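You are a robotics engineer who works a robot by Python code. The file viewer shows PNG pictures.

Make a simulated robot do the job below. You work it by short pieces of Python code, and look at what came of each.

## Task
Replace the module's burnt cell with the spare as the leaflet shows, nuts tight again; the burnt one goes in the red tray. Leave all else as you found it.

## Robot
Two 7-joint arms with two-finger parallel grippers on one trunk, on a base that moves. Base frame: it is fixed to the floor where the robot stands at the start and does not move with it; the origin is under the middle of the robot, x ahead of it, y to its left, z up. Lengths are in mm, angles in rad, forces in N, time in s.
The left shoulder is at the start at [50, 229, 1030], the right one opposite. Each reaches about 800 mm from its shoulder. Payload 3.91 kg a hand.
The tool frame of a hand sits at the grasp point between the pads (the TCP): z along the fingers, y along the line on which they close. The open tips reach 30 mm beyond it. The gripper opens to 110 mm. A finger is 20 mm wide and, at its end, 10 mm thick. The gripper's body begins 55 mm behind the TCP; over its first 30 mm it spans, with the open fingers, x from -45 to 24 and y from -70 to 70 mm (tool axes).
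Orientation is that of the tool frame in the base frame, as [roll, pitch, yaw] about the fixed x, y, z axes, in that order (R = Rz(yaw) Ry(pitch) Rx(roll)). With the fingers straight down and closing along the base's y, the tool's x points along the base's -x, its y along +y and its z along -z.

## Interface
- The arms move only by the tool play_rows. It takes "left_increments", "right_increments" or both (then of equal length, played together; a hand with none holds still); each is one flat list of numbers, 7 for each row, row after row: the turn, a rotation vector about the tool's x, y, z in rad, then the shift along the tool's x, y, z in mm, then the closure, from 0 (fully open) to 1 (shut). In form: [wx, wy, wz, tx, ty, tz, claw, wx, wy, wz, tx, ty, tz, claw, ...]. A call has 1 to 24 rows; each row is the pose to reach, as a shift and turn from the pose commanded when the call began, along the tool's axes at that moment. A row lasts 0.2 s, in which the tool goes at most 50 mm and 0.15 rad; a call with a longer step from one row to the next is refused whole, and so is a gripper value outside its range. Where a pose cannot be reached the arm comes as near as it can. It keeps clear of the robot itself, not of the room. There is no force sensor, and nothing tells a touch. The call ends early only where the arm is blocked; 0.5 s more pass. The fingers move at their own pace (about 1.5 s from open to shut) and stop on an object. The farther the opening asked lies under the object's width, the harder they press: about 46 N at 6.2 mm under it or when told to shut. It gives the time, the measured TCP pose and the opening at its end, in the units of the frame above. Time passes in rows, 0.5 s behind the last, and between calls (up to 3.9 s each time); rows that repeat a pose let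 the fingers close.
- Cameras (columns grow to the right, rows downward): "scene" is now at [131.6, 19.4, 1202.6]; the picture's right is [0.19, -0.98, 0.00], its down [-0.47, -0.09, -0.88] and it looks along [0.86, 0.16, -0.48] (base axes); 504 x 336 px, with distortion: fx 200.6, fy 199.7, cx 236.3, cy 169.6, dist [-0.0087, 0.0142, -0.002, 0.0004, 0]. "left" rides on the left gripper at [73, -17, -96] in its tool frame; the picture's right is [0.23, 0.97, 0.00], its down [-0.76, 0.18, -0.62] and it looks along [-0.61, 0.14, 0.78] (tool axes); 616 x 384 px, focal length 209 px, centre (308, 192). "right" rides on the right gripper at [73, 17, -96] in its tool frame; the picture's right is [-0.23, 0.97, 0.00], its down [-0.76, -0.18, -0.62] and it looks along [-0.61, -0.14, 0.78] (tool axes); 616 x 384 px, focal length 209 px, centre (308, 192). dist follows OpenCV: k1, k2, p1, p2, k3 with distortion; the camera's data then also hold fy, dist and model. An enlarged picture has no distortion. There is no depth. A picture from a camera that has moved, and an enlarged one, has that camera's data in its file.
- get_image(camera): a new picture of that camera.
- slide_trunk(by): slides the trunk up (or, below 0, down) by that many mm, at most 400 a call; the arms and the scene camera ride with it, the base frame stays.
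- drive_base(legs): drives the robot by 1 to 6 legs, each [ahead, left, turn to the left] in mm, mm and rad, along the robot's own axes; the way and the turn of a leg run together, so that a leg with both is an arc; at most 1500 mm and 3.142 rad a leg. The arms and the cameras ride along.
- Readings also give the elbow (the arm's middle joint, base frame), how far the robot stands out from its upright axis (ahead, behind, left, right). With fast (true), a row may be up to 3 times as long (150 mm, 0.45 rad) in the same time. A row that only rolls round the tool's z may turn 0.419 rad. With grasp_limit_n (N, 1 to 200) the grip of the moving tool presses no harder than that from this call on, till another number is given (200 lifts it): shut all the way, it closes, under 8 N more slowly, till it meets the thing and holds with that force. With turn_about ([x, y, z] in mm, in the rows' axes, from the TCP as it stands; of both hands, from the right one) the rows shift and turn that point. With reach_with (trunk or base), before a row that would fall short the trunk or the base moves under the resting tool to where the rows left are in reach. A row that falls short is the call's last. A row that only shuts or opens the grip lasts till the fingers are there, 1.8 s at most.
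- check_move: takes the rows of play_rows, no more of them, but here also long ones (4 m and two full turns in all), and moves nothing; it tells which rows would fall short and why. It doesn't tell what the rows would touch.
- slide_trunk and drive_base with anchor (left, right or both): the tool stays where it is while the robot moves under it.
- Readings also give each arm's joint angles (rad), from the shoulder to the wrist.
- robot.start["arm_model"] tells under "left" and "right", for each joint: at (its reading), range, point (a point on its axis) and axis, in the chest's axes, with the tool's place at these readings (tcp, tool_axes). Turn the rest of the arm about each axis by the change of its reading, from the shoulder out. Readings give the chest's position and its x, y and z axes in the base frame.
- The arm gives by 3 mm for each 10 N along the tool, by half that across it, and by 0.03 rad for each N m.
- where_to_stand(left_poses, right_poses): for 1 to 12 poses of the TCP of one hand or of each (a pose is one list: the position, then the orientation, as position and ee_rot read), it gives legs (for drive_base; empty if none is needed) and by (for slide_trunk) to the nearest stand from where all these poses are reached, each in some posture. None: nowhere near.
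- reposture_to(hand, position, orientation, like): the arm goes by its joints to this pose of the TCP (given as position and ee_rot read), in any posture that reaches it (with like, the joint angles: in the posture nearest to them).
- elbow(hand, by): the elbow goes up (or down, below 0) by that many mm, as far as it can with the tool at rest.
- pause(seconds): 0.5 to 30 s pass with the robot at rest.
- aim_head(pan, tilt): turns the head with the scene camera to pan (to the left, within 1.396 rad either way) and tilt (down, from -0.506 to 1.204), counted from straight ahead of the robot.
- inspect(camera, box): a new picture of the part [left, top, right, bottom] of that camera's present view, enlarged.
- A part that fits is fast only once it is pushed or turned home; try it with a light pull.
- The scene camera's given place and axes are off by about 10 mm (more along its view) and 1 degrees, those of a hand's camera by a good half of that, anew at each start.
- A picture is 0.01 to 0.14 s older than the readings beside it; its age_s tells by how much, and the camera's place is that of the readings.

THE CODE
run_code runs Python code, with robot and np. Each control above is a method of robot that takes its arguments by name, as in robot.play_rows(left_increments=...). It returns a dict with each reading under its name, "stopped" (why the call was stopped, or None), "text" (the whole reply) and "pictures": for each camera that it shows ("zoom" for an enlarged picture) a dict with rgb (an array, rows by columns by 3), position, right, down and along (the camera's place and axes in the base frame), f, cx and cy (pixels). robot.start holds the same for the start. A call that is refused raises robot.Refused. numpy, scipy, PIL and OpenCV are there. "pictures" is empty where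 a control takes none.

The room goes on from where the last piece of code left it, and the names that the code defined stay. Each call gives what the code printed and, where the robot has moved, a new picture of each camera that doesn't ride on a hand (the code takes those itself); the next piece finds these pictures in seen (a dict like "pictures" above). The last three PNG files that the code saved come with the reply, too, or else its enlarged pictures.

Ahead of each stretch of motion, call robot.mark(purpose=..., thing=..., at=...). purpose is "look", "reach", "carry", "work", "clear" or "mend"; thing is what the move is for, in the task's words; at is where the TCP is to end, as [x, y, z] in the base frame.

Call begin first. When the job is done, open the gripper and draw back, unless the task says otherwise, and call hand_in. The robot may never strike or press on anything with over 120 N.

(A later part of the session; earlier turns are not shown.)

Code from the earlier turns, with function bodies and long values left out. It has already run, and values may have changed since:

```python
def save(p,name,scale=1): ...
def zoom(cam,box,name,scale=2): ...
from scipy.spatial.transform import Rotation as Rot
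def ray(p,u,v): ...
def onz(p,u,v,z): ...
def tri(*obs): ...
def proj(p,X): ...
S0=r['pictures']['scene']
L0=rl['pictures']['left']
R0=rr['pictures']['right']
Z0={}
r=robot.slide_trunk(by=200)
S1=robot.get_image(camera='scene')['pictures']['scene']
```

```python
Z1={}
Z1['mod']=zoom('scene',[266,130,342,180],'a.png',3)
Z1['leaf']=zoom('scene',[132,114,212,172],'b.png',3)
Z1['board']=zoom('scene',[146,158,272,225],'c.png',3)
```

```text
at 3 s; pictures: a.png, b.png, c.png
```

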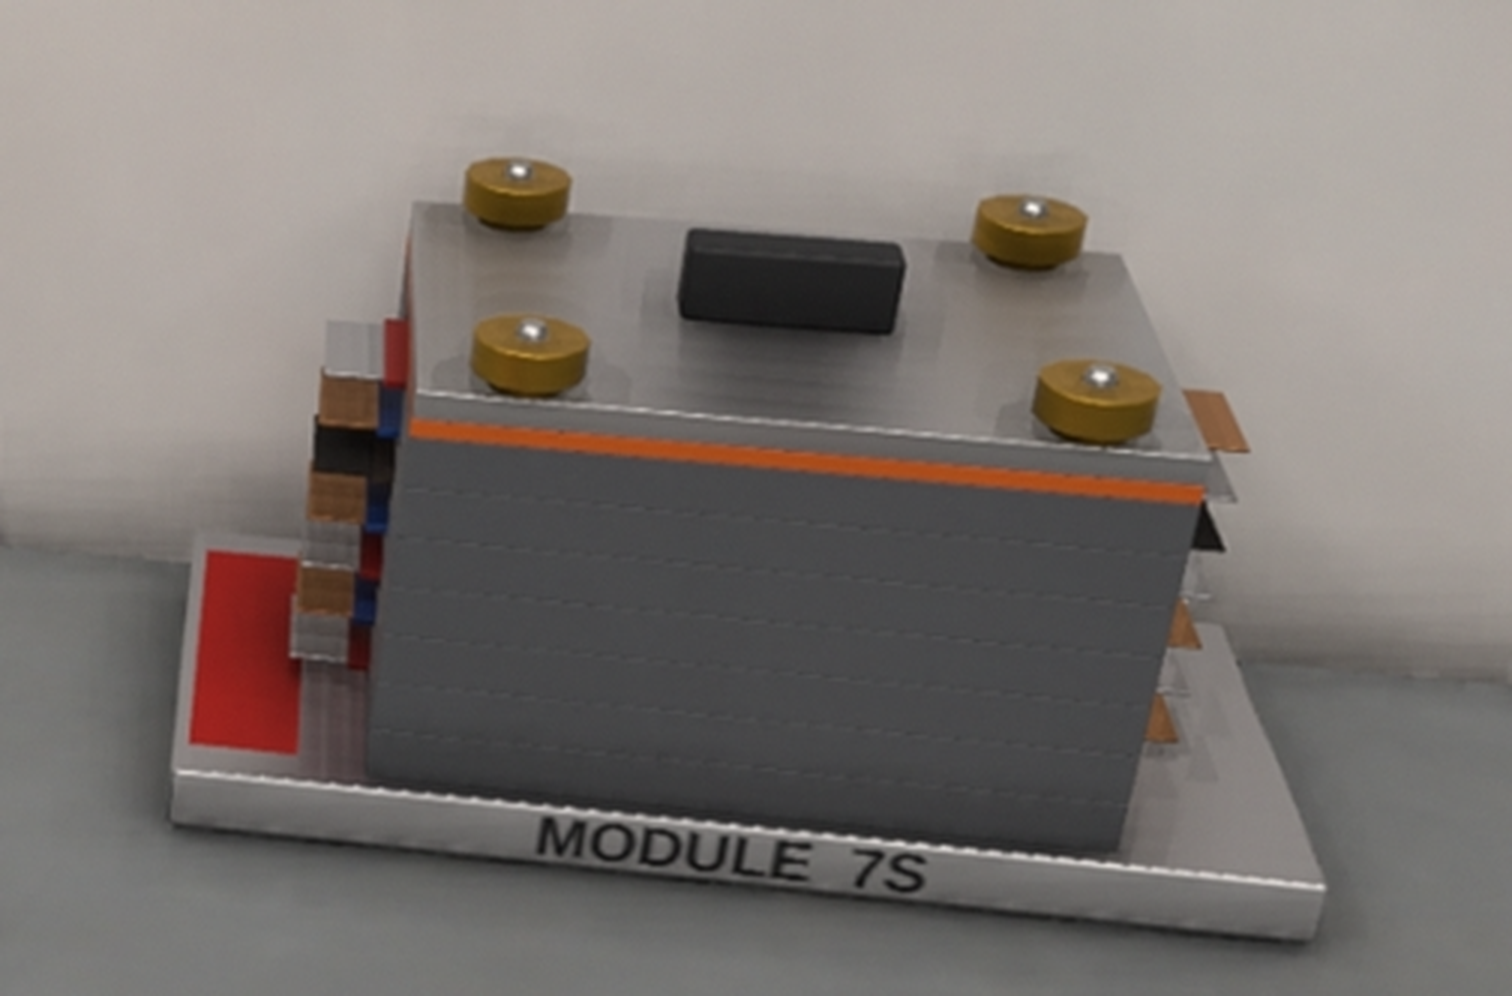

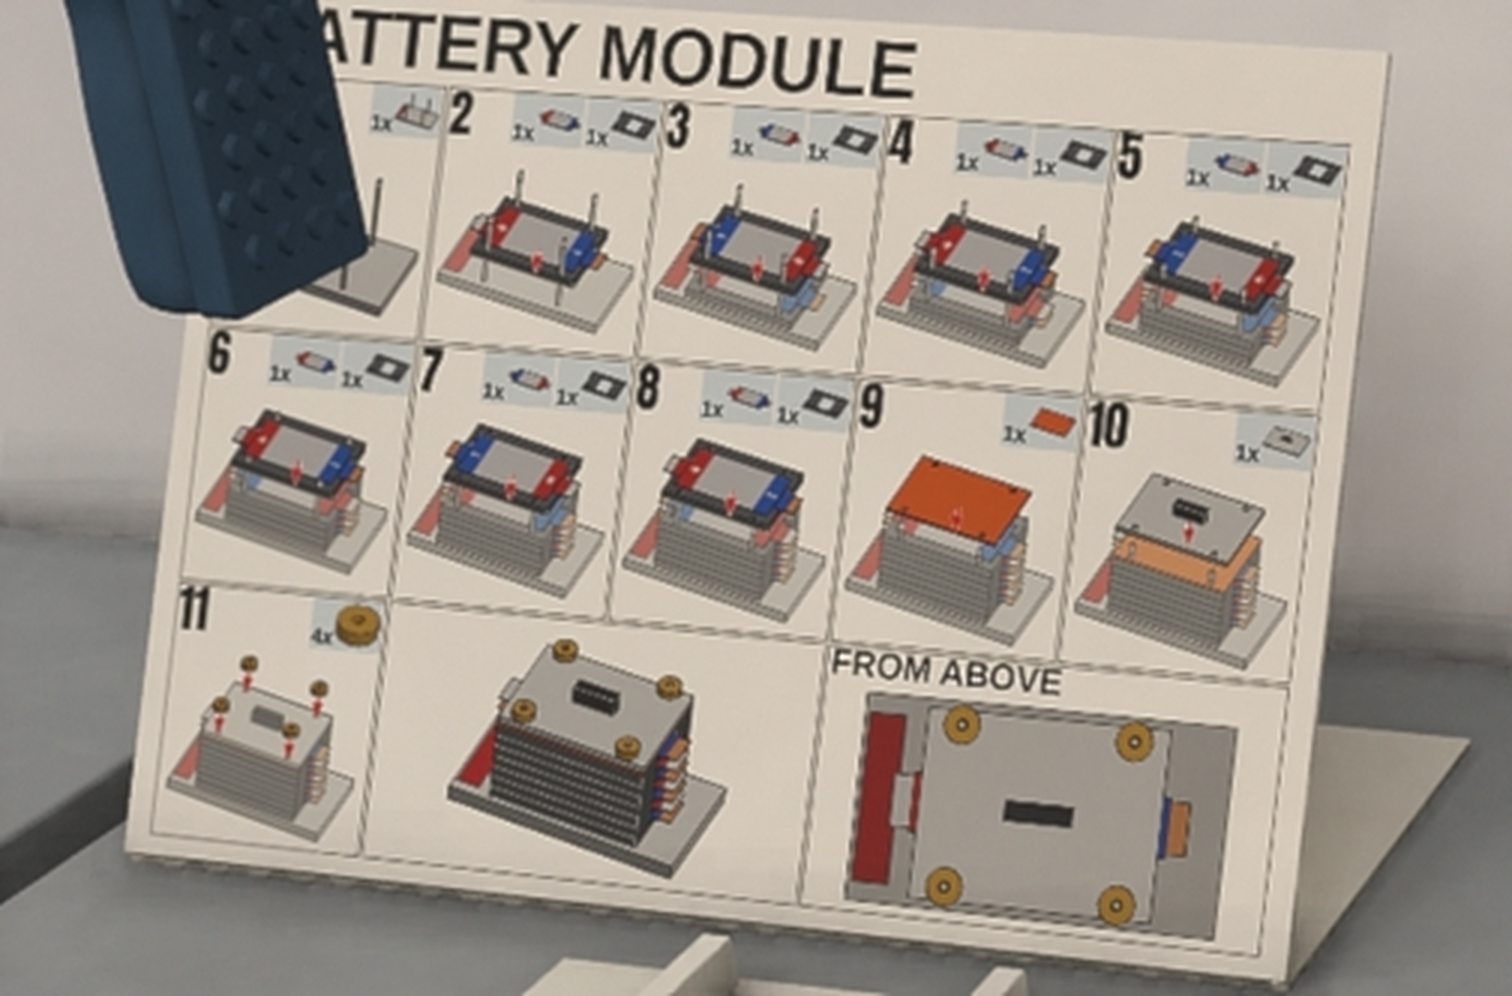

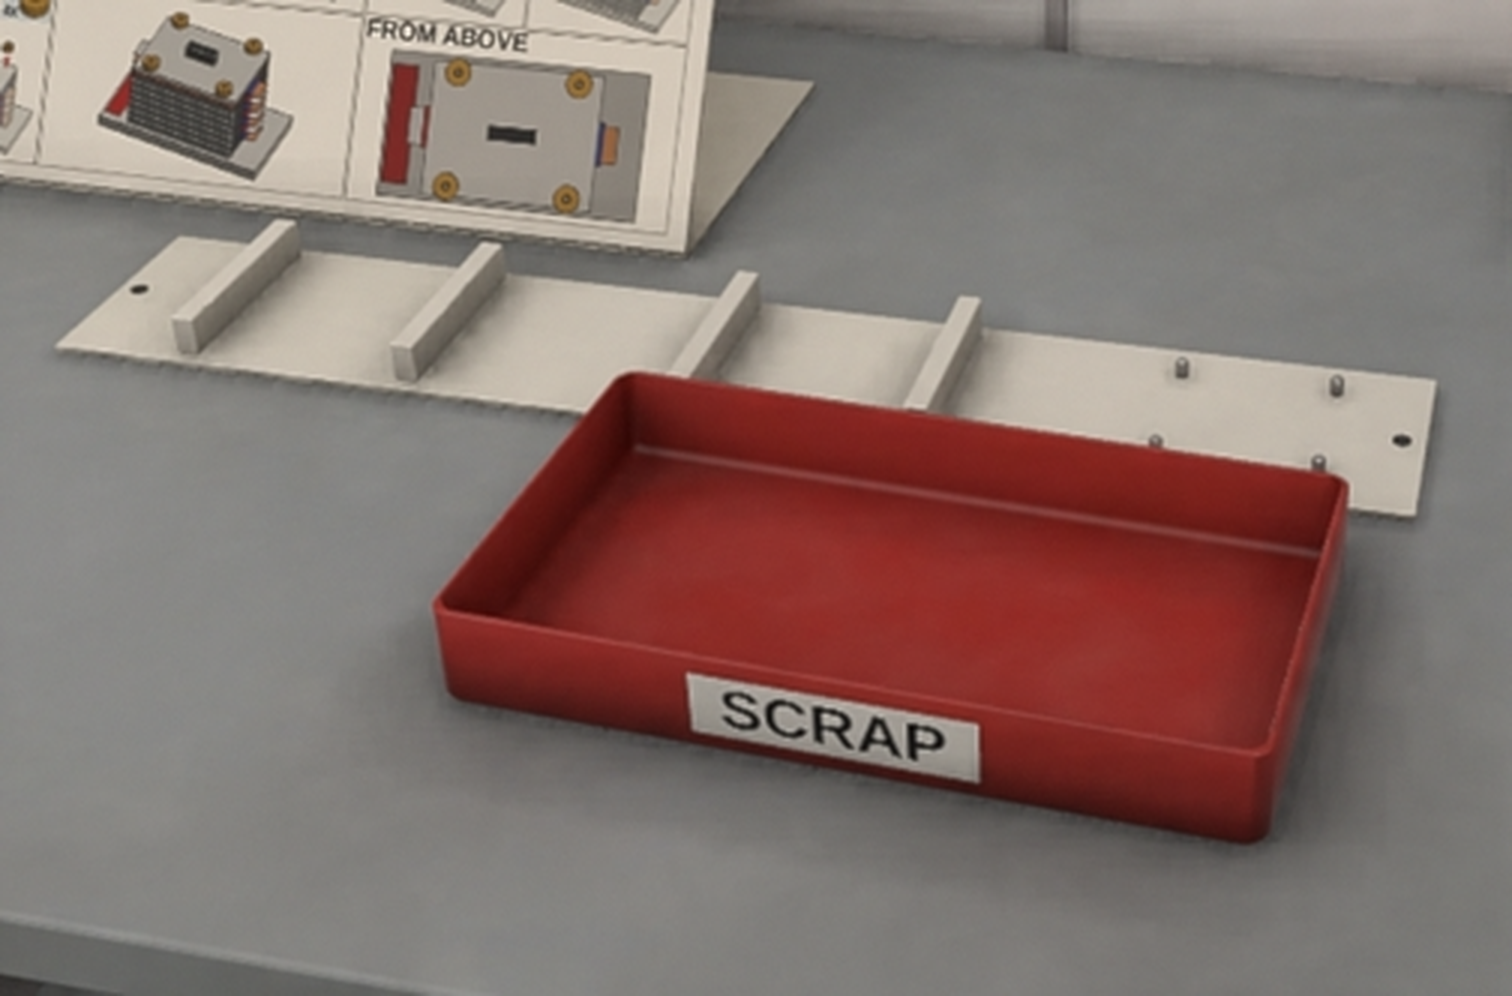

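```python
def T(pa,a,pb,b,s=3): return tri((pa,(a[0]+.5)/s-.5,(a[1]+.5)/s-.5),(pb,(b[0]+.5)/s-.5,(b[1]+.5)/s-.5))
pts=dict(rodBL=((504,161),(519,171)),rodBR=((1069,185),(1033,208)),rodFL=((530,257),(533,330)),rodFR=((1161,285),(1100,377)),
 plBL=((387,212),(413,203)),plBR=((1162,245),(1120,255)),plFL=((400,329),(417,393)),plFR=((1283,371),(1211,458)),
 baseFLtop=((131,789),(174,770)),baseFRtop=((1401,879),(1325,886)),baseFLbot=((126,850),(172,822)),stackFLbot=((340,795),(366,776)),stackFRbot=((1172,848),(1119,850)),
 orFL=((393,381),(411,435)),orFR=((1273,427),(1201,503)),tabL=((294,356),(324,375)),tabR=((1317,406),(1250,452)))
M0={}
for k,(a,b) in pts.items():
    X,e=T(Z0['mod'],a,Z1['mod'],b);M0[k]=X;print(k,X,e)
pts=dict(boardFL=((75,388),(55,347)),boardBR=((1447,412),(1438,381)),boardFR=((1429,508),(1416,516)),peg1=((1193,392),(1182,361)),peg2=((1348,405),(1337,379)),rail1=((200,357),(181,320)),rail2=((416,376),(401,347)),rail1b=((307,289),(287,221)),rail3b=((762,324),(748,272)),rail4b=((982,341),(969,297)),trayFL=((435,535),(437,606)),trayFR=((1283,638),(1265,753)),trayBL=((635,376),(628,374)),trayBR=((1359,449),(1345,480)))
for k,(a,b) in pts.items():
    X,e=T(Z0['board'],a,Z1['board'],b);M0[k]=X;print(k,X,e)
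```

```text
rodBL [1251.2  -88.5 1009.6] [0.2, 0.2]
rodBR [1250.4 -228.5 1008.5] [0.1, 0.1]
rodFL [1131.1  -85.9 1008.8] [0.1, 0.1]
rodFR [1125.5 -225.1 1009. ] [0.1, 0.1]
plBL [1264.1  -61.3  993.3] [0.3, 0.3]
plBR [1260.7 -256.5  992.6] [0.0, 0.0]
plFL [1120.6  -57.8  993.3] [0.1, 0.1]
plFR [1117.2 -253.3  992.6] [0.1, 0.1]
baseFLtop [1114.9   -6.2  879.1] [0.4, 0.4]
baseFRtop [1111.2 -304.4  876.8] [0.0, 0.0]
baseFLbot [1113.3   -6.8  863.6] [0.1, 0.1]
stackFLbot [1123.4  -58.1  877.9] [0.2, 0.2]
stackFRbot [1116.2 -253.4  879.4] [0.0, 0.0]
orFL [1121.6  -57.8  980.9] [0.0, 0.0]
orFR [1117.9 -253.9  979.9] [0.1, 0.1]
tabL [1175.2  -36.9  974.1] [0.2, 0.2]
tabR [1168.4 -276.8  973.8] [0.0, 0.0]
boardFL [908.6 614.  866.2] [0.8, 0.8]
boardBR [991.2  33.4 866.2] [0.0, 0.0]
boardFR [895.3  35.8 864.5] [0.2, 0.2]
peg1 [975.  138.7 873.6] [0.3, 0.3]
peg2 [974.2  73.9 873. ] [0.3, 0.3]
rail1 [916.7 557.  881.2] [0.9, 0.9]
rail2 [914.2 456.9 880.7] [0.6, 0.6]
rail1b [1002.2  552.8  883.5] [0.1, 0.1]
rail3b [998.3 334.  882.5] [0.3, 0.3]
rail4b [995.5 234.1 882.3] [0.5, 0.5]
trayFL [729.8 356.  900.7] [0.3, 0.3]
trayFR [707.3  72.  901.7] [0.3, 0.3]
trayBL [880.9 344.5 901.2] [0.3, 0.3]
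trayBR [862.6  61.7 900. ] [0.2, 0.2]
at 3 s; pictures: none, as the robot has not moved
```

```python
PI=np.pi
def q(**k):
    try: print(k,'->',robot.where_to_stand(**k)['text'].replace('\n',' | '))
    except robot.Refused as e: print('refused',e)
D=[3.1416,0,3.1416]
q(right_poses=[[1250,-228,1020]+D])
q(right_poses=[[1250,-88,1020]+D])
q(left_poses=[[1250,-88,1020]+D])
q(right_poses=[[1220,-228,1020]+D])
q(right_poses=[[1280,-228,1020]+D])
q(right_poses=[[1320,-228,1020]+D])
q(right_poses=[[1250,-228,1020]+D,[1250,-88,1020]+D,[1130,-88,1020]+D,[1130,-228,1020]+D,[975,138,900]+D])
H=[0,1.5708,0]
q(right_poses=[[1250,-268,975]+H],left_poses=[[1250,-48,975]+H])
q(right_poses=[[1190,-268,975]+H],left_poses=[[1190,-48,975]+H])
q(right_poses=[[1300,-268,975]+H],left_poses=[[1300,-48,975]+H])
```

```text
{'right_poses': [[1250, -228, 1020, 3.1416, 0, 3.1416]]} -> legs: None | by: None
{'right_poses': [[1250, -88, 1020, 3.1416, 0, 3.1416]]} -> legs: None | by: None
{'left_poses': [[1250, -88, 1020, 3.1416, 0, 3.1416]]} -> legs: None | by: None
{'right_poses': [[1220, -228, 1020, 3.1416, 0, 3.1416]]} -> legs: None | by: None
{'right_poses': [[1280, -228, 1020, 3.1416, 0, 3.1416]]} -> legs: None | by: None
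{'right_poses': [[1320, -228, 1020, 3.1416, 0, 3.1416]]} -> legs: None | by: None
{'right_poses': [[1250, -228, 1020, 3.1416, 0, 3.1416], [1250, -88, 1020, 3.1416, 0, 3.1416], [1130, -88, 1020, 3.1416, 0, 3.1416], [1130, -228, 1020, 3.1416, 0, 3.1416], [975, 138, 900, 3.1416, 0, 3.1416]]} -> legs: None | by: None
{'right_poses': [[1250, -268, 975, 0, 1.5708, 0]], 'left_poses': [[1250, -48, 975, 0, 1.5708, 0]]} -> legs: None | by: None
{'right_poses': [[1190, -268, 975, 0, 1.5708, 0]], 'left_poses': [[1190, -48, 975, 0, 1.5708, 0]]} -> legs: [[450.0, -75.0, 0.0]] | by: -200.0
{'right_poses': [[1300, -268, 975, 0, 1.5708, 0]], 'left_poses': [[1300, -48, 975, 0, 1.5708, 0]]} -> legs: None | by: None
at 3 s; pictures: scene
```

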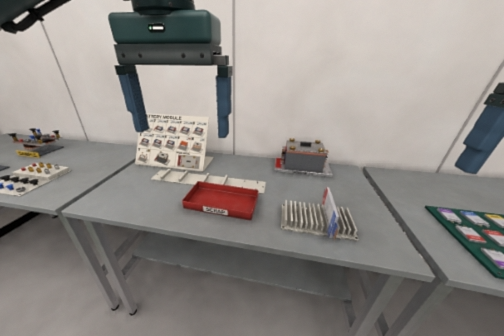

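```python
q(right_poses=[[-1250,0,1020]+D])
q(right_poses=[[-1500,0,1020]+D])
q(right_poses=[[-1900,0,1020]+D])
q(right_poses=[[-1200,0,1020]+D])
for x in (1180,1190,1200,1210):
    q(right_poses=[[x,-150,1020]+D])
for x in (1200,1210,1220,1230):
    q(right_poses=[[x,-268,975]+H],left_poses=[[x,-48,975]+H])
robot.mark(purpose='look',thing='room between base and bench',at=[399,-263,1312])
r=robot.aim_head(pan=0,tilt=1.204); print(r['text'])
S2=robot.get_image(camera='scene')['pictures']['scene']; save(S2,'a.png',3)
```

```text
{'right_poses': [[-1250, 0, 1020, 3.1416, 0, 3.1416]]} -> legs: [[-825.0, 150.0, 0.0]] | by: 0.0
{'right_poses': [[-1500, 0, 1020, 3.1416, 0, 3.1416]]} -> legs: [[-1125.0, 0.0, 0.0]] | by: 0.0
{'right_poses': [[-1900, 0, 1020, 3.1416, 0, 3.1416]]} -> legs: [[-1200.0, 0.0, 0.0], [0.0, 0.0, -1.571]] | by: 0.0
{'right_poses': [[-1200, 0, 1020, 3.1416, 0, 3.1416]]} -> legs: [[-825.0, 0.0, 0.0]] | by: 0.0
{'right_poses': [[1180, -150, 1020, 3.1416, 0, 3.1416]]} -> legs: [[375.0, -150.0, 0.0], [0.0, 0.0, 1.571]] | by: 0.0
{'right_poses': [[1190, -150, 1020, 3.1416, 0, 3.1416]]} -> legs: None | by: None
{'right_poses': [[1200, -150, 1020, 3.1416, 0, 3.1416]]} -> legs: None | by: None
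{'right_poses': [[1210, -150, 1020, 3.1416, 0, 3.1416]]} -> legs: None | by: None
{'right_poses': [[1200, -268, 975, 0, 1.5708, 0]], 'left_poses': [[1200, -48, 975, 0, 1.5708, 0]]} -> legs: [[450.0, -75.0, 0.0]] | by: -200.0
{'right_poses': [[1210, -268, 975, 0, 1.5708, 0]], 'left_poses': [[1210, -48, 975, 0, 1.5708, 0]]} -> legs: [[450.0, -75.0, 0.0]] | by: -200.0
{'right_poses': [[1220, -268, 975, 0, 1.5708, 0]], 'left_poses': [[1220, -48, 975, 0, 1.5708, 0]]} -> legs: [[450.0, -75.0, 0.0]] | by: -200.0
{'right_poses': [[1230, -268, 975, 0, 1.5708, 0]], 'left_poses': [[1230, -48, 975, 0, 1.5708, 0]]} -> legs: [[450.0, -75.0, 0.0]] | by: -200.0
time_s: 4.5
left_position: [386.7, 153.6, 1340.8]
left_ee_rot: [3.141, 0.001, -3.138]
left_opening: 110.1
left_joint angles: [2.22, 0.604, -1.461, 1.58, -0.984, 2.009, -2.0]
left_elbow: [261.5, 390.0, 1391.3]
right_position: [398.9, -262.7, 1312.7]
right_ee_rot: [-3.141, 0.0, 3.141]
right_opening: 110.0
right_joint angles: [-0.319, 2.461, 0.698, 1.646, -0.724, 1.66, -2.562]
right_elbow: [144.9, -416.6, 1460.7]
trunk travel left (down, up): [-450.0, 53.0]
robot x, y, heading: [3.2, 1.6, 0.0]
stands out: [446.0, 295.0, 454.0, 489.0]
chest position: [0.2, -0.4, 1230.0]
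chest axes: [[1.0, 0.0, 0.0], [0.0, 1.0, 0.0], [0.0, 0.0, 1.0]]
head pan, tilt: [0.0, 1.199]
at 4 s; pictures: scene, a.png
```

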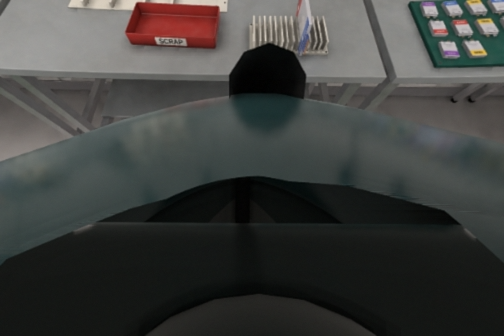

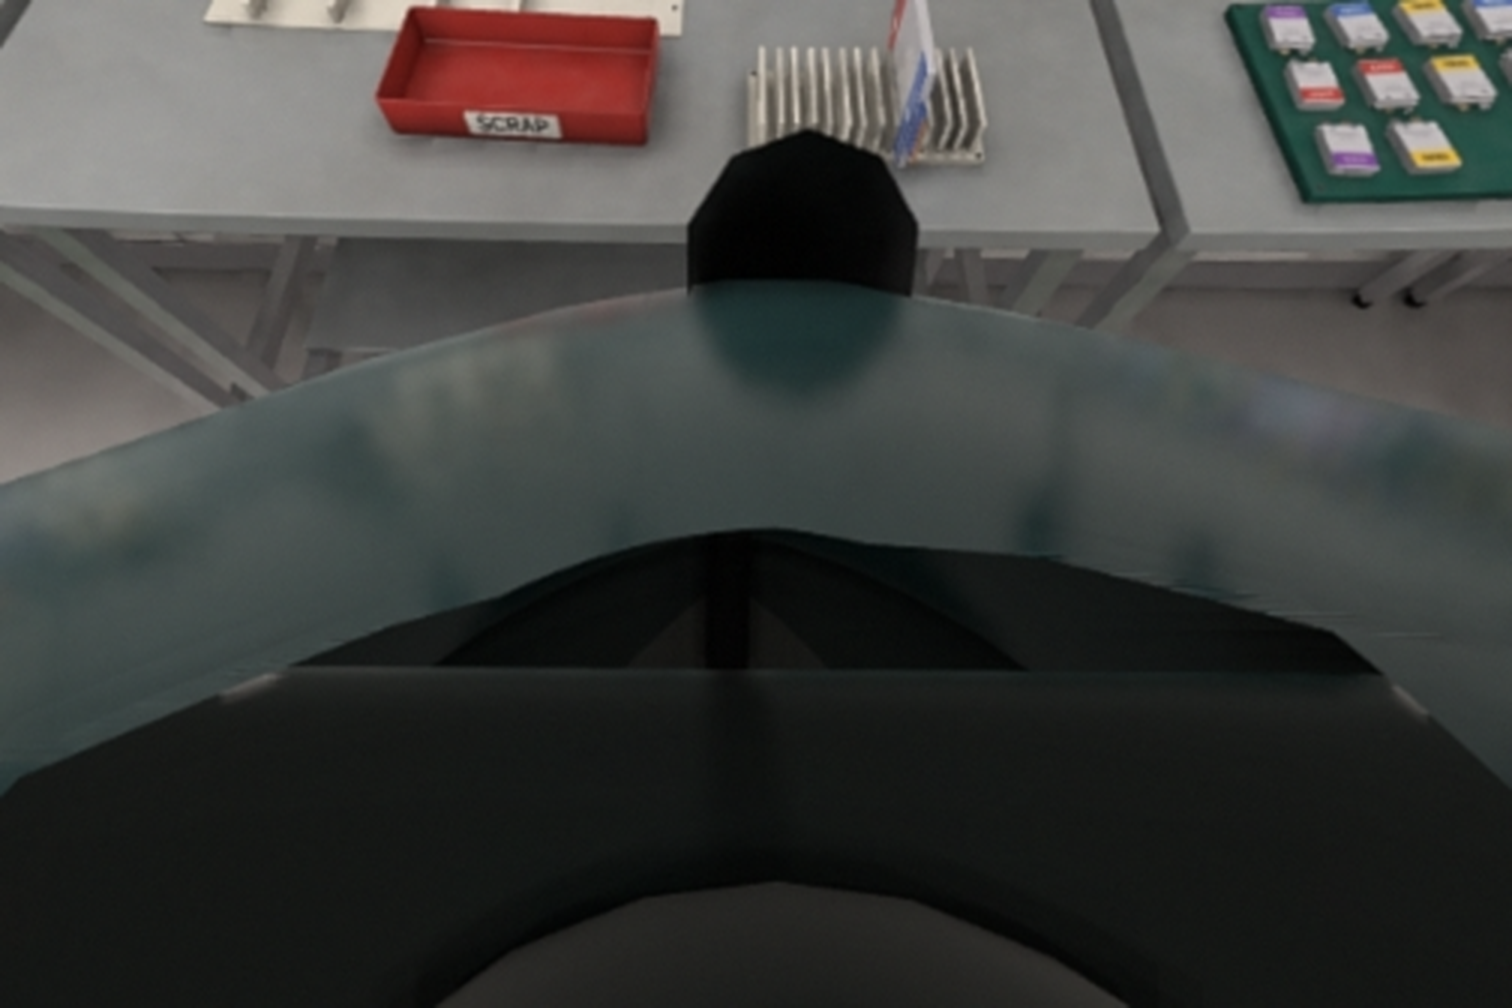

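```python
robot.mark(purpose='reach',thing='module',at=[700,-383,1312])
r=robot.aim_head(pan=0,tilt=0.55)
r=robot.drive_base(legs=[[320,-120,0]]); print(r['text'])
S3=robot.get_image(camera='scene')['pictures']['scene']; save(S3,'a.png',3)
np.set_printoptions(precision=3)
print({k:v for k,v in S3.items() if k!='rgb'})
print({k:v for k,v in S2.items() if k!='rgb'})
```

```text
time_s: 8.5
left_position: [706.2, 34.3, 1340.8]
left_ee_rot: [3.14, 0.003, -3.135]
left_opening: 110.1
left_joint angles: [2.222, 0.604, -1.461, 1.578, -0.984, 2.011, -2.0]
left_elbow: [580.4, 269.6, 1394.8]
right_position: [719.3, -381.6, 1312.2]
right_ee_rot: [-3.14, 0.0, -3.139]
right_opening: 110.0
right_joint angles: [-0.319, 2.461, 0.698, 1.646, -0.724, 1.66, -2.562]
right_elbow: [462.0, -534.4, 1462.7]
trunk travel left (down, up): [-450.0, 53.0]
robot x, y, heading: [324.6, -121.2, 0.003]
stands out: [446.0, 295.0, 453.0, 489.0]
chest position: [320.0, -120.6, 1229.7]
chest axes: [[1.0, 0.0043, -0.0003], [-0.0043, 1.0, 0.0002], [0.0003, -0.0002, 1.0]]
head pan, tilt: [0.0, 0.55]
{'position': array([ 452.1, -120.6, 1397.1]), 'right': array([ 0.004, -1.   , -0.   ]), 'down': array([-0.523, -0.002, -0.852]), 'along': array([ 0.852,  0.003, -0.523]), 'f': 200.6, 'cx': 236.3, 'cy': 169.6, 'fy': 199.7, 'dist': array([-0.009,  0.014, -0.002,  0.   ,  0.   ]), 'model': 'radial', 'age_s': 0.042}
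{'position': array([  90.8,   -0.1, 1342. ]), 'right': array([-0., -1.,  0.]), 'down': array([-0.932,  0.   , -0.363]), 'along': array([ 0.363, -0.   , -0.932]), 'f': 200.6, 'cx': 236.3, 'cy': 169.6, 'fy': 199.7, 'dist': array([-0.009,  0.014, -0.002,  0.   ,  0.   ]), 'model': 'radial', 'age_s': 0.044}
at 9 s; pictures: scene, a.png
```

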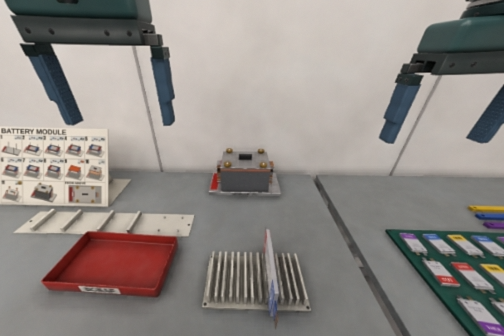

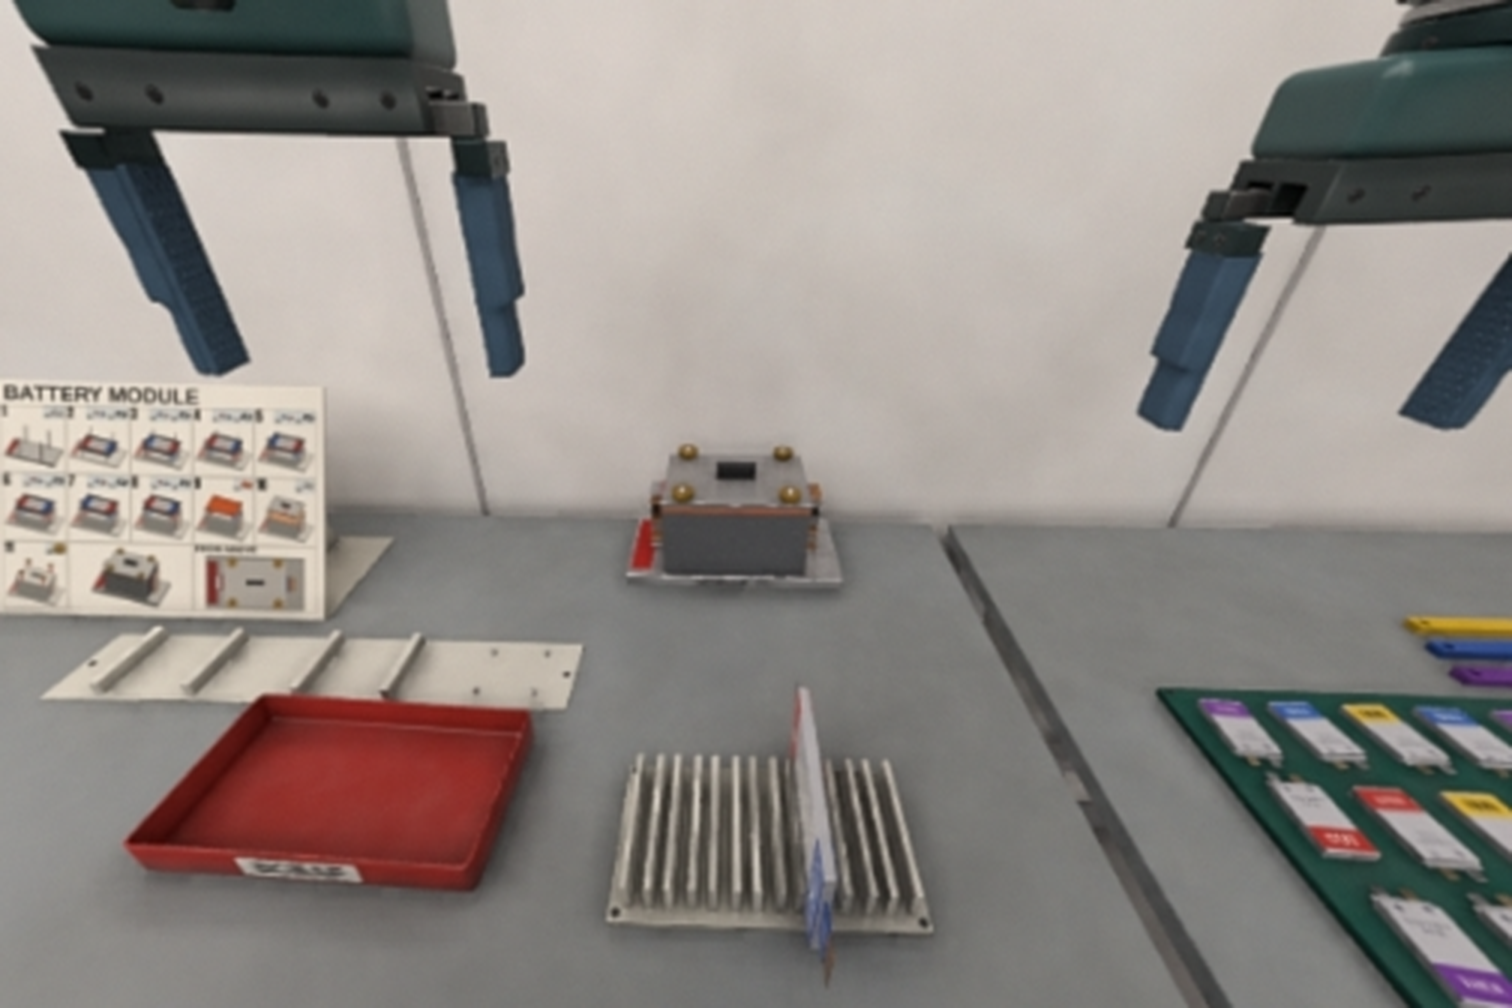

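```python
Z3={}
Z3['mod']=zoom('scene',[203,143,287,199],'a.png',3)
Z3['rack']=zoom('scene',[180,222,335,332],'b.png',3)
Z3['board']=zoom('scene',[10,195,200,305],'c.png',3)
```

```text
at 9 s; pictures: a.png, b.png, c.png
```

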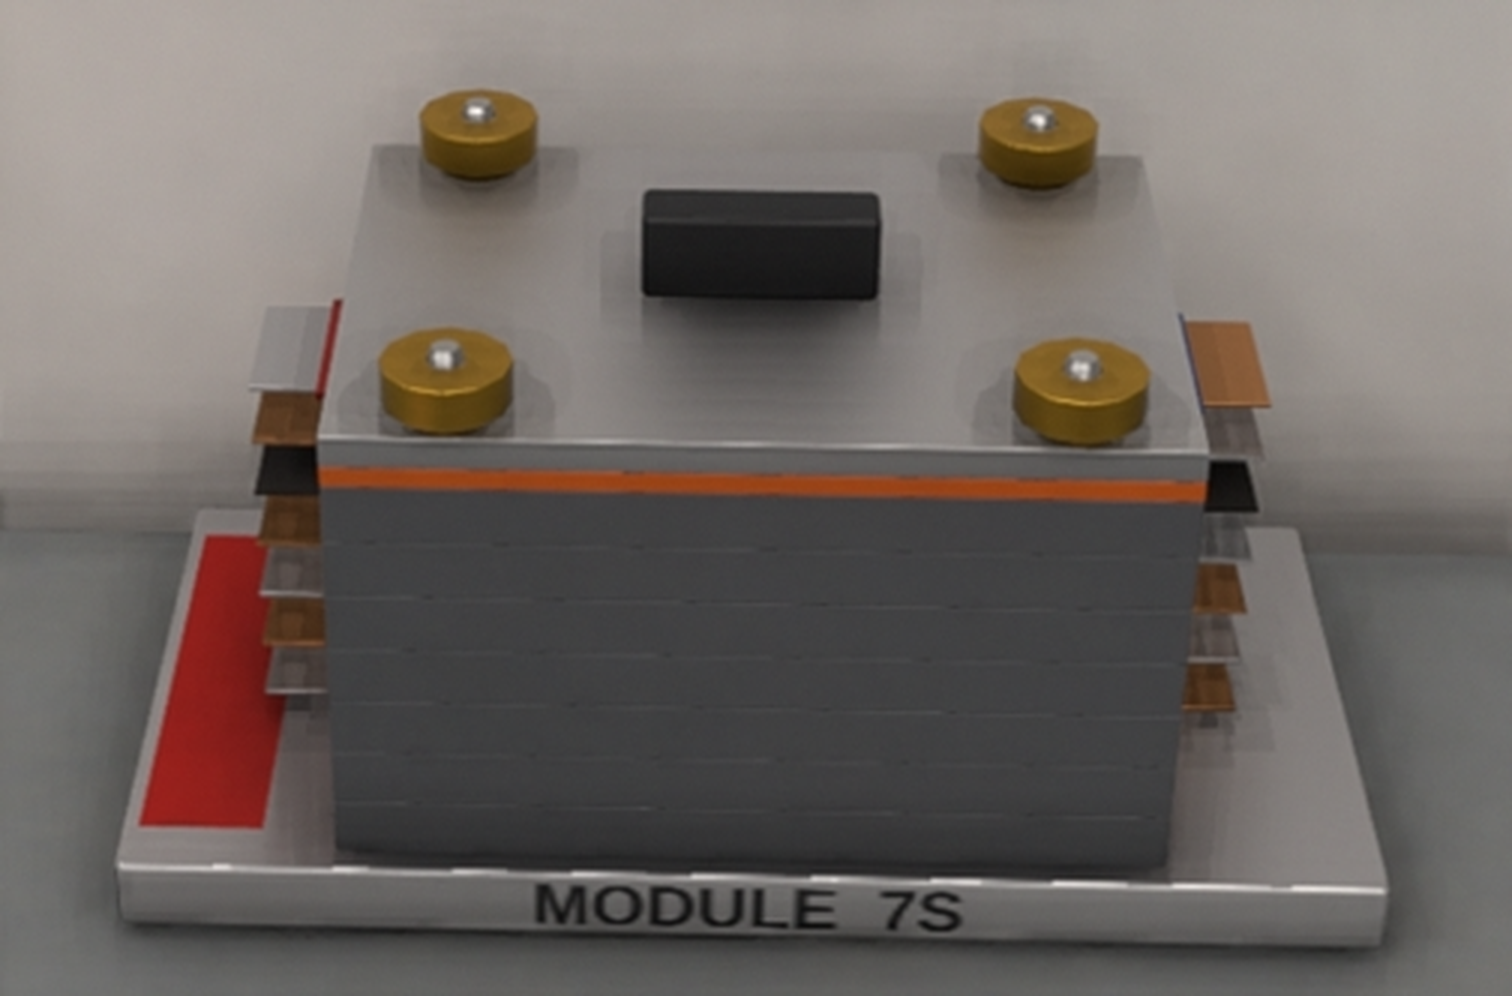

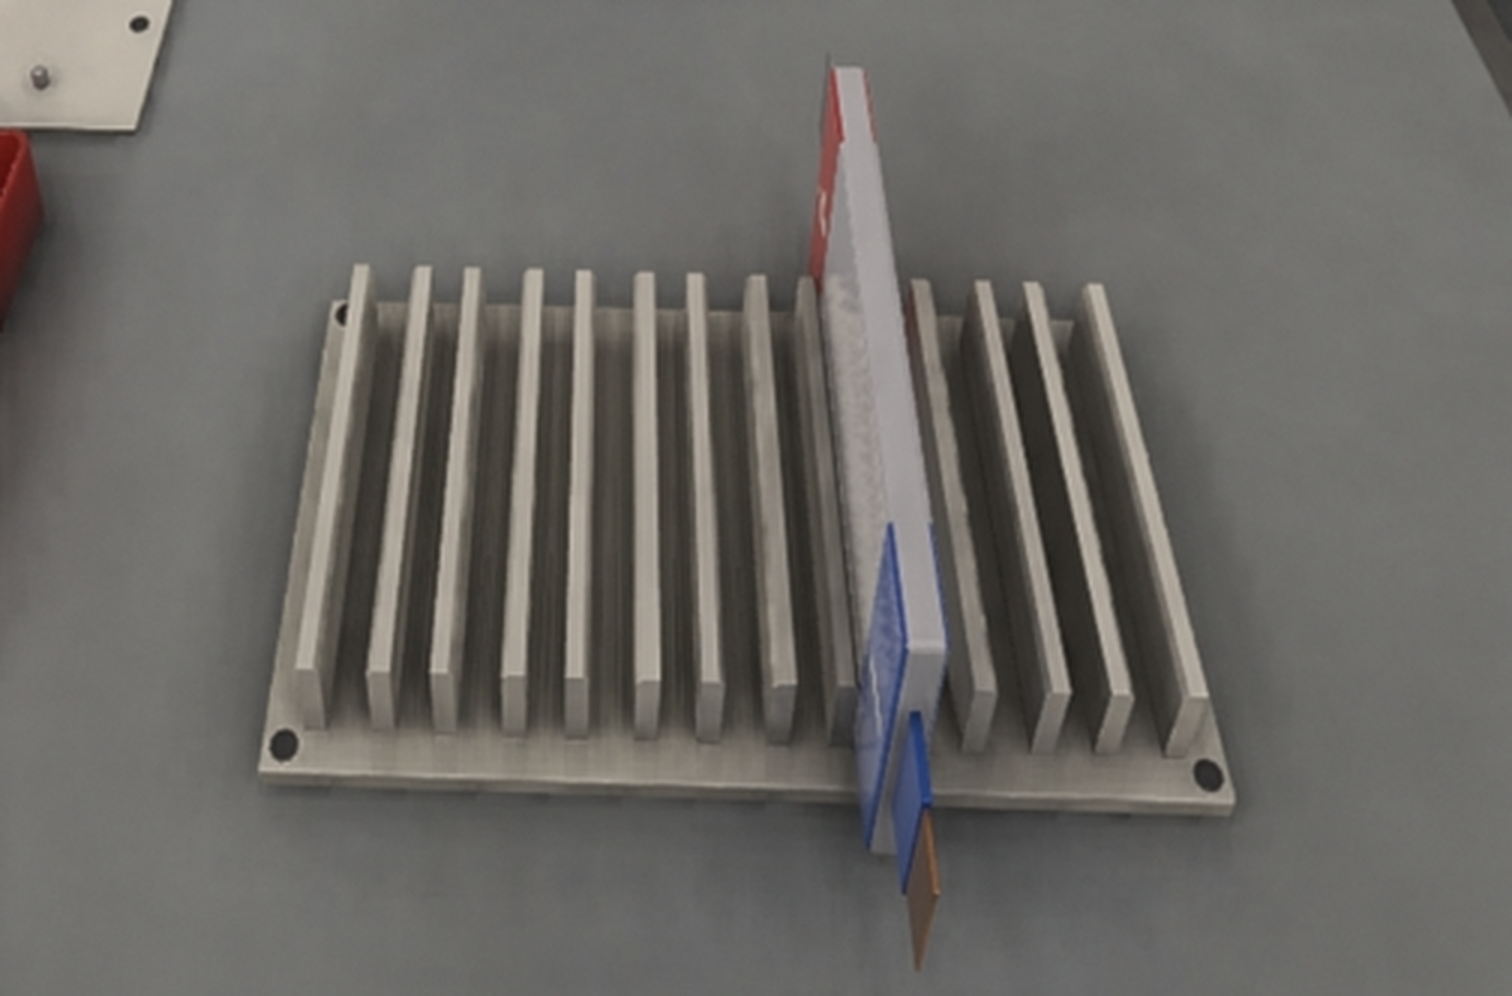

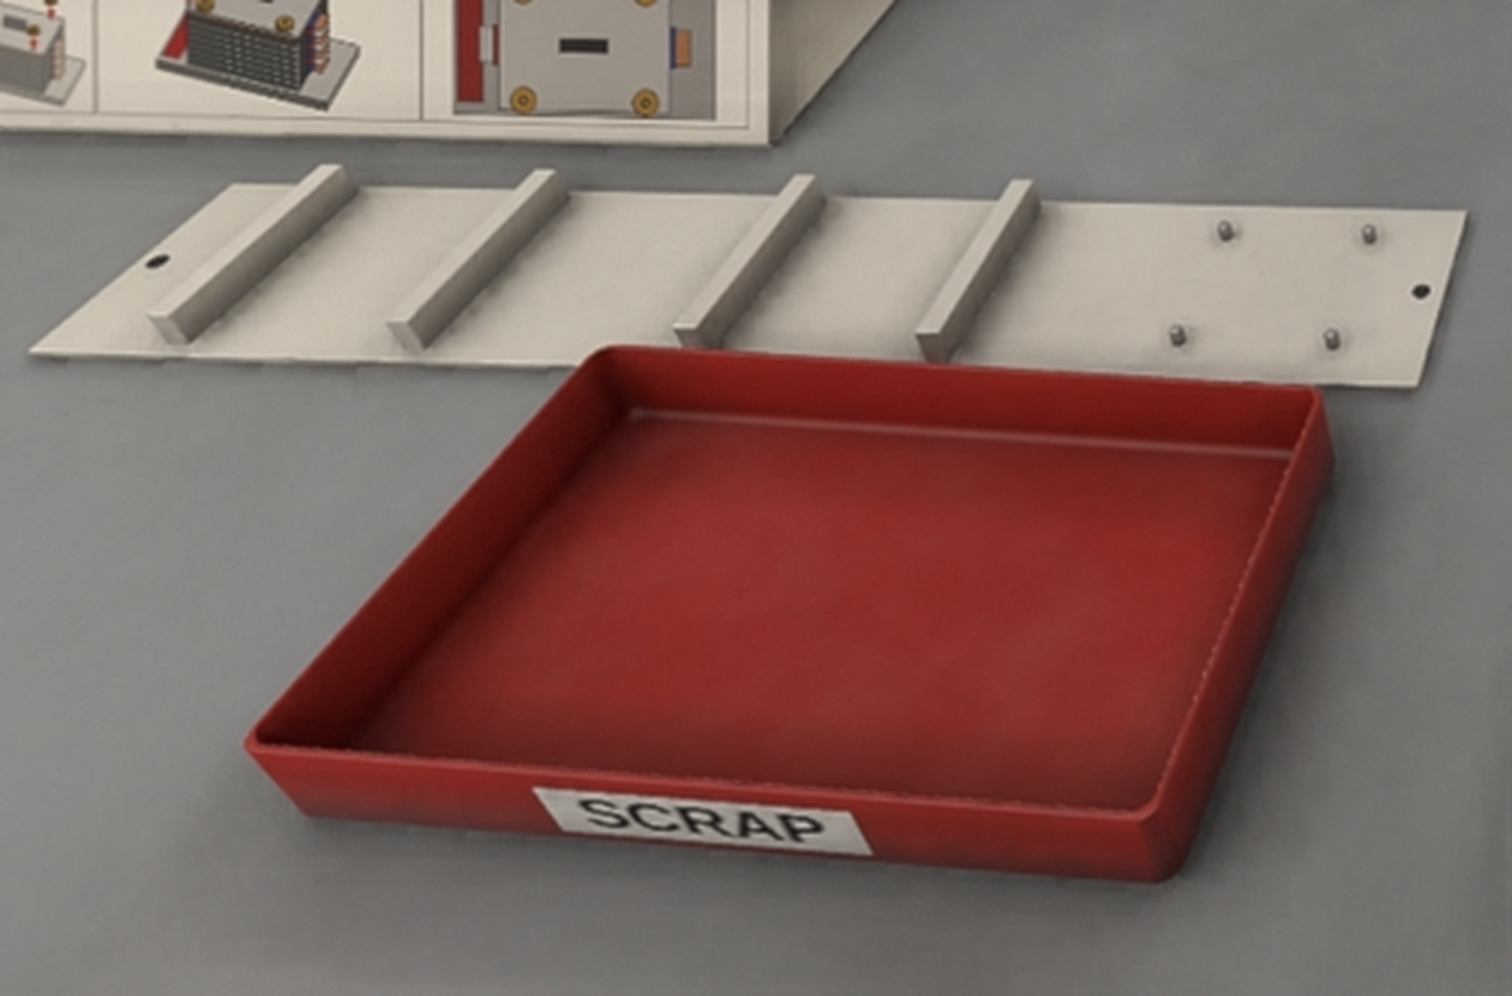

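```python
from scipy.optimize import least_squares
np.set_printoptions(precision=1)
def px(a,s=3): return ((a[0]+.5)/s-.5,(a[1]+.5)/s-.5)
OB={}
def add(n,p,a,s=3): OB.setdefault(n,[]).append((p,)+px(a,s))
A=dict(rodBL=((504,161),(519,171),(478,111)),rodBR=((1069,185),(1033,208),(1040,119)),rodFL=((530,257),(533,330),(444,353)),rodFR=((1161,285),(1100,377),(1082,364)),
 plBL=((387,212),(413,203),(373,145)),plBR=((1162,245),(1120,255),(1141,157)),plFL=((400,329),(417,393),(318,436)),plFR=((1283,371),(1211,458),(1209,452)),
 baseFLtop=((131,789),(174,770),(118,862)),baseFRtop=((1401,879),(1325,886),(1388,888)),baseFLbot=((126,850),(172,822),(122,920)),stackFLbot=((340,795),(366,776),(337,850)),stackFRbot=((1172,848),(1119,850),(1166,866)),
 orFL=((393,381),(411,435),(321,487)),orFR=((1273,427),(1201,503),(1206,503)),tabL=((294,356),(324,375),(248,387)),tabR=((1317,406),(1250,452),(1271,406)),redFL=((147,766),(190,742),(140,825)),redBL=((159,628),(207,551),(206,535)))
for k,v in A.items():
    for Z,a in zip((Z0,Z1,Z3),v): add(k,Z['mod'],a)
A=dict(boardFL=((75,388),(55,347),(29,351)),boardBR=((1447,412),(1438,381),(1468,211)),boardFR=((1429,508),(1416,516),(1418,386)),peg1=((1193,392),(1182,361),(1226,225)),peg2=((1348,405),(1337,379),(1370,229)),peg3=(None,(1156,439),(1177,330)),peg4=(None,(1319,458),(1332,333)),scrL=((161,348),(139,289),(157,261)),scrR=((1414,454),(1402,440),(1421,291)),rail1=((200,357),(181,320),(160,316)),rail2=((416,376),(401,347),(398,322)),rail1b=((307,289),(287,221),(333,165)),rail3b=((762,324),(748,272),(804,175)),rail4b=((982,341),(969,297),(1023,181)),trayFL=((435,535),(437,606),(249,743)),trayFR=((1283,638),(1265,753),(1152,815)),trayBL=((635,376),(628,374),(603,349)),trayBR=((1359,449),(1345,480),(1319,390)))
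for k,v in A.items():
    for Z,a in zip((Z0,Z1,Z3),v):
        if a: add(k,Z['board'],a)
for k,(a,b) in dict(rackScrFR=((1061,868),(1208,774)),rackFRtop=((1103,890),(1235,803)),cellNearTopL=((727,412),(905,648)),cellFarTopL=((513,99),(835,68)),cellNearBotL=((586,865),(869,850)),cellTabTop=((768,655),(938,894)),cellTabBot=((705,843),(918,970)),finRnear=((1080,716),(1207,696)),finRfar=((868,445),(1102,285))).items():
    add(k,Z0['cell'],a);add(k,Z3['rack'],b)
def corr(p,w,dp=np.zeros(3)):
    Rm=np.c_[p['right'],p['down'],p['along']]
    R2=Rm@Rot.from_rotvec(w).as_matrix()
    q_=dict(p);q_['right'],q_['down'],q_['along']=R2.T;q_['position']=np.array(p['position'])+Rm@dp
    return q_
def resid(x,show=False):
    w=x[:3];dp=x[3:6];db=x[6:10]
    res=list(w/0.017)+list(dp/10)+list(db[:3]/1.5)+[db[3]/0.002]
    out={}
    for k,obs in OB.items():
        o2=[]
        for p,u,v in obs:
            c=corr(p,w,dp)
            if p['position'][0]>300:
                Rz=Rot.from_rotvec([0,0,db[3]]).as_matrix()
                for a in('right','down','along'):c[a]=Rz@c[a]
                c['position']=c['position']+db[:3]
            o2.append((c,u,v))
        X,e=tri(*o2);out[k]=X
        for c,u,v in o2: res+=list((proj(c,X)[0]-[u,v])/0.8)
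    lev=[out[k][2] for k in('boardFL','boardBR','boardFR','scrL','scrR')];res+=list((lev-np.mean(lev))/0.5)
    lev=[out[k][2] for k in('plBL','plBR','plFL','plFR')];res+=list((lev-np.mean(lev))/0.5)
    return out if show else np.array(res)
s=least_squares(resid,np.zeros(10),x_scale=[.01]*3+[5]*6+[.002],loss='soft_l1');print(np.degrees(s.x[:3]).round(2),s.x[3:9],s.x[9],np.sqrt(np.mean(s.fun**2)))
M1=resid(s.x,True)
for k,v in M1.items():print(k,v)
```

```text
[ 0.1 -0.2 -0.3] [-1.5 -2.1  2.8  0.2 -0.3 -0.2] -0.00015903858532957755 0.3245350515907561
rodBL [1259.1  -81.7 1012.7]
rodBR [1257.4 -221.8 1012.3]
rodFL [1136.9  -79.4 1012.2]
rodFR [1134.1 -219.4 1012. ]
plBL [1272.5  -54.3  996.3]
plBR [1268.2 -249.8  996.5]
plFL [1127.8  -51.5  996.1]
plFR [1123.5 -247.1  996.2]
baseFLtop [1123.2   -0.   881. ]
baseFRtop [1118.3 -298.8  880.3]
baseFLbot [1119.9   -0.5  866.3]
stackFLbot [1128.   -51.7  881.6]
stackFRbot [1122.2 -247.2  883.2]
orFL [1126.2  -51.5  984.3]
orFR [1122.4 -247.3  984. ]
tabL [1181.8  -30.2  977.1]
tabR [1175.8 -270.6  977.4]
redFL [1134.7   -3.8  883.7]
redBL [1266.3   -6.   882. ]
boardFL [912.6 621.2 866.5]
boardBR [999.9  39.1 867.1]
boardFR [901.1  40.9 866.4]
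peg1 [983.5 144.6 873.9]
peg2 [981.7  79.4 873.9]
peg3 [923.3 145.7 873.4]
peg4 [922.2  80.6 873.6]
scrL [961.8 610.4 868.1]
scrR [951.1  50.1 867.5]
rail1 [917.1 561.4 883.5]
rail2 [915.3 461.6 883.2]
rail1b [1006.1  559.8  884.4]
rail3b [1001.4  339.9  884.8]
rail4b [999.6 239.9 884.4]
trayFL [731.5 359.8 902.8]
trayFR [713.3  76.1 902.3]
trayBL [885.5 350.4 902.2]
trayBR [869.1  67.1 901.5]
rackScrFR [ 690.2 -287.2  871.4]
rackFRtop [ 683.5 -292.1  871.4]
cellNearTopL [ 671.  -195.   970.3]
cellFarTopL [ 839.9 -199.3  969.7]
cellNearBotL [ 671.4 -195.6  872.5]
cellTabTop [ 635.2 -199.3  940.9]
cellTabBot [ 635.6 -199.3  901.7]
finRnear [ 694.  -282.1  903.2]
finRfar [ 813.7 -284.2  902.9]
at 9 s; pictures: none, as the robot has not moved
```

```python
AM=robot.start['arm_model']
def fk(h,qj,full=False):
    m=AM[h];Rm=np.eye(3);t=np.zeros(3);pts=[]
    for i in range(7):
        p=np.array(m['point'][i]);a=np.array(m['axis'][i]);a=a/np.linalg.norm(a)
        pts.append(Rm@p+t)
        Ri=Rot.from_rotvec(a*(qj[i]-m['at'][i])).as_matrix()
        t=Rm@(p-Ri@p)+t;Rm=Rm@Ri
    P=Rm@np.array(m['tcp'])+t;Rt=Rm@np.array(m['tool_axes']).T
    return (P,Rt,np.array(pts)) if full else (P,Rt)
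for e in (0.035,0.1,0.2,0.3,0.4,0.6):
    qj=list(AM['right']['at']);qj[3]=e
    P,Rt,pts=fk('right',qj,True);print(e,np.linalg.norm(pts[5]-pts[1]),np.linalg.norm(P-pts[5]))
q(right_poses=[[1258,-222,1025]+D])
q(right_poses=[[1258,-82,1025]+D])
q(left_poses=[[1258,-82,1025]+D])
for x in (1180,1190,1200,1210,1220,1230,1240):
    q(right_poses=[[x,-150,1025]+D])
for x in (1200,1220,1240,1260,1280):
    q(right_poses=[[x,-268,975]+H],left_poses=[[x,-48,975]+H])
L3=robot.get_image(camera='left')['pictures']['left'];save(L3,'a.png',2)
R3=robot.get_image(camera='right')['pictures']['right'];save(R3,'b.png',2)
```

```text
0.035 610.538740508434 190.00002631578766
0.1 611.1692793542524 190.00002631578766
0.2 610.8792248569425 190.00002631578766
0.3 609.0626954051695 190.00002631578764
0.4 605.7242350169181 190.0000263157876
0.6 594.5187128189266 190.00002631578766
{'right_poses': [[1258, -222, 1025, 3.1416, 0, 3.1416]]} -> legs: None | by: None
{'right_poses': [[1258, -82, 1025, 3.1416, 0, 3.1416]]} -> legs: None | by: None
{'left_poses': [[1258, -82, 1025, 3.1416, 0, 3.1416]]} -> legs: None | by: None
{'right_poses': [[1180, -150, 1025, 3.1416, 0, 3.1416]]} -> legs: [[75.0, 0.0, 0.0], [0.0, 0.0, 1.571]] | by: 0.0
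{'right_poses': [[1190, -150, 1025, 3.1416, 0, 3.1416]]} -> legs: [[75.0, 0.0, 0.0], [0.0, 0.0, 1.571]] | by: 0.0
{'right_poses': [[1200, -150, 1025, 3.1416, 0, 3.1416]]} -> legs: None | by: None
{'right_poses': [[1210, -150, 1025, 3.1416, 0, 3.1416]]} -> legs: None | by: None
{'right_poses': [[1220, -150, 1025, 3.1416, 0, 3.1416]]} -> legs: None | by: None
{'right_poses': [[1230, -150, 1025, 3.1416, 0, 3.1416]]} -> legs: None | by: None
{'right_poses': [[1240, -150, 1025, 3.1416, 0, 3.1416]]} -> legs: None | by: None
{'right_poses': [[1200, -268, 975, 0, 1.5708, 0]], 'left_poses': [[1200, -48, 975, 0, 1.5708, 0]]} -> legs: [[150.0, 0.0, 0.0]] | by: -100.0
{'right_poses': [[1220, -268, 975, 0, 1.5708, 0]], 'left_poses': [[1220, -48, 975, 0, 1.5708, 0]]} -> legs: [[150.0, 0.0, 0.0]] | by: -100.0
{'right_poses': [[1240, -268, 975, 0, 1.5708, 0]], 'left_poses': [[1240, -48, 975, 0, 1.5708, 0]]} -> legs: [[150.0, 0.0, 0.0]] | by: -100.0
{'right_poses': [[1260, -268, 975, 0, 1.5708, 0]], 'left_poses': [[1260, -48, 975, 0, 1.5708, 0]]} -> legs: None | by: None
{'right_poses': [[1280, -268, 975, 0, 1.5708, 0]], 'left_poses': [[1280, -48, 975, 0, 1.5708, 0]]} -> legs: None | by: None
at 9 s; pictures: scene, a.png, b.png
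```

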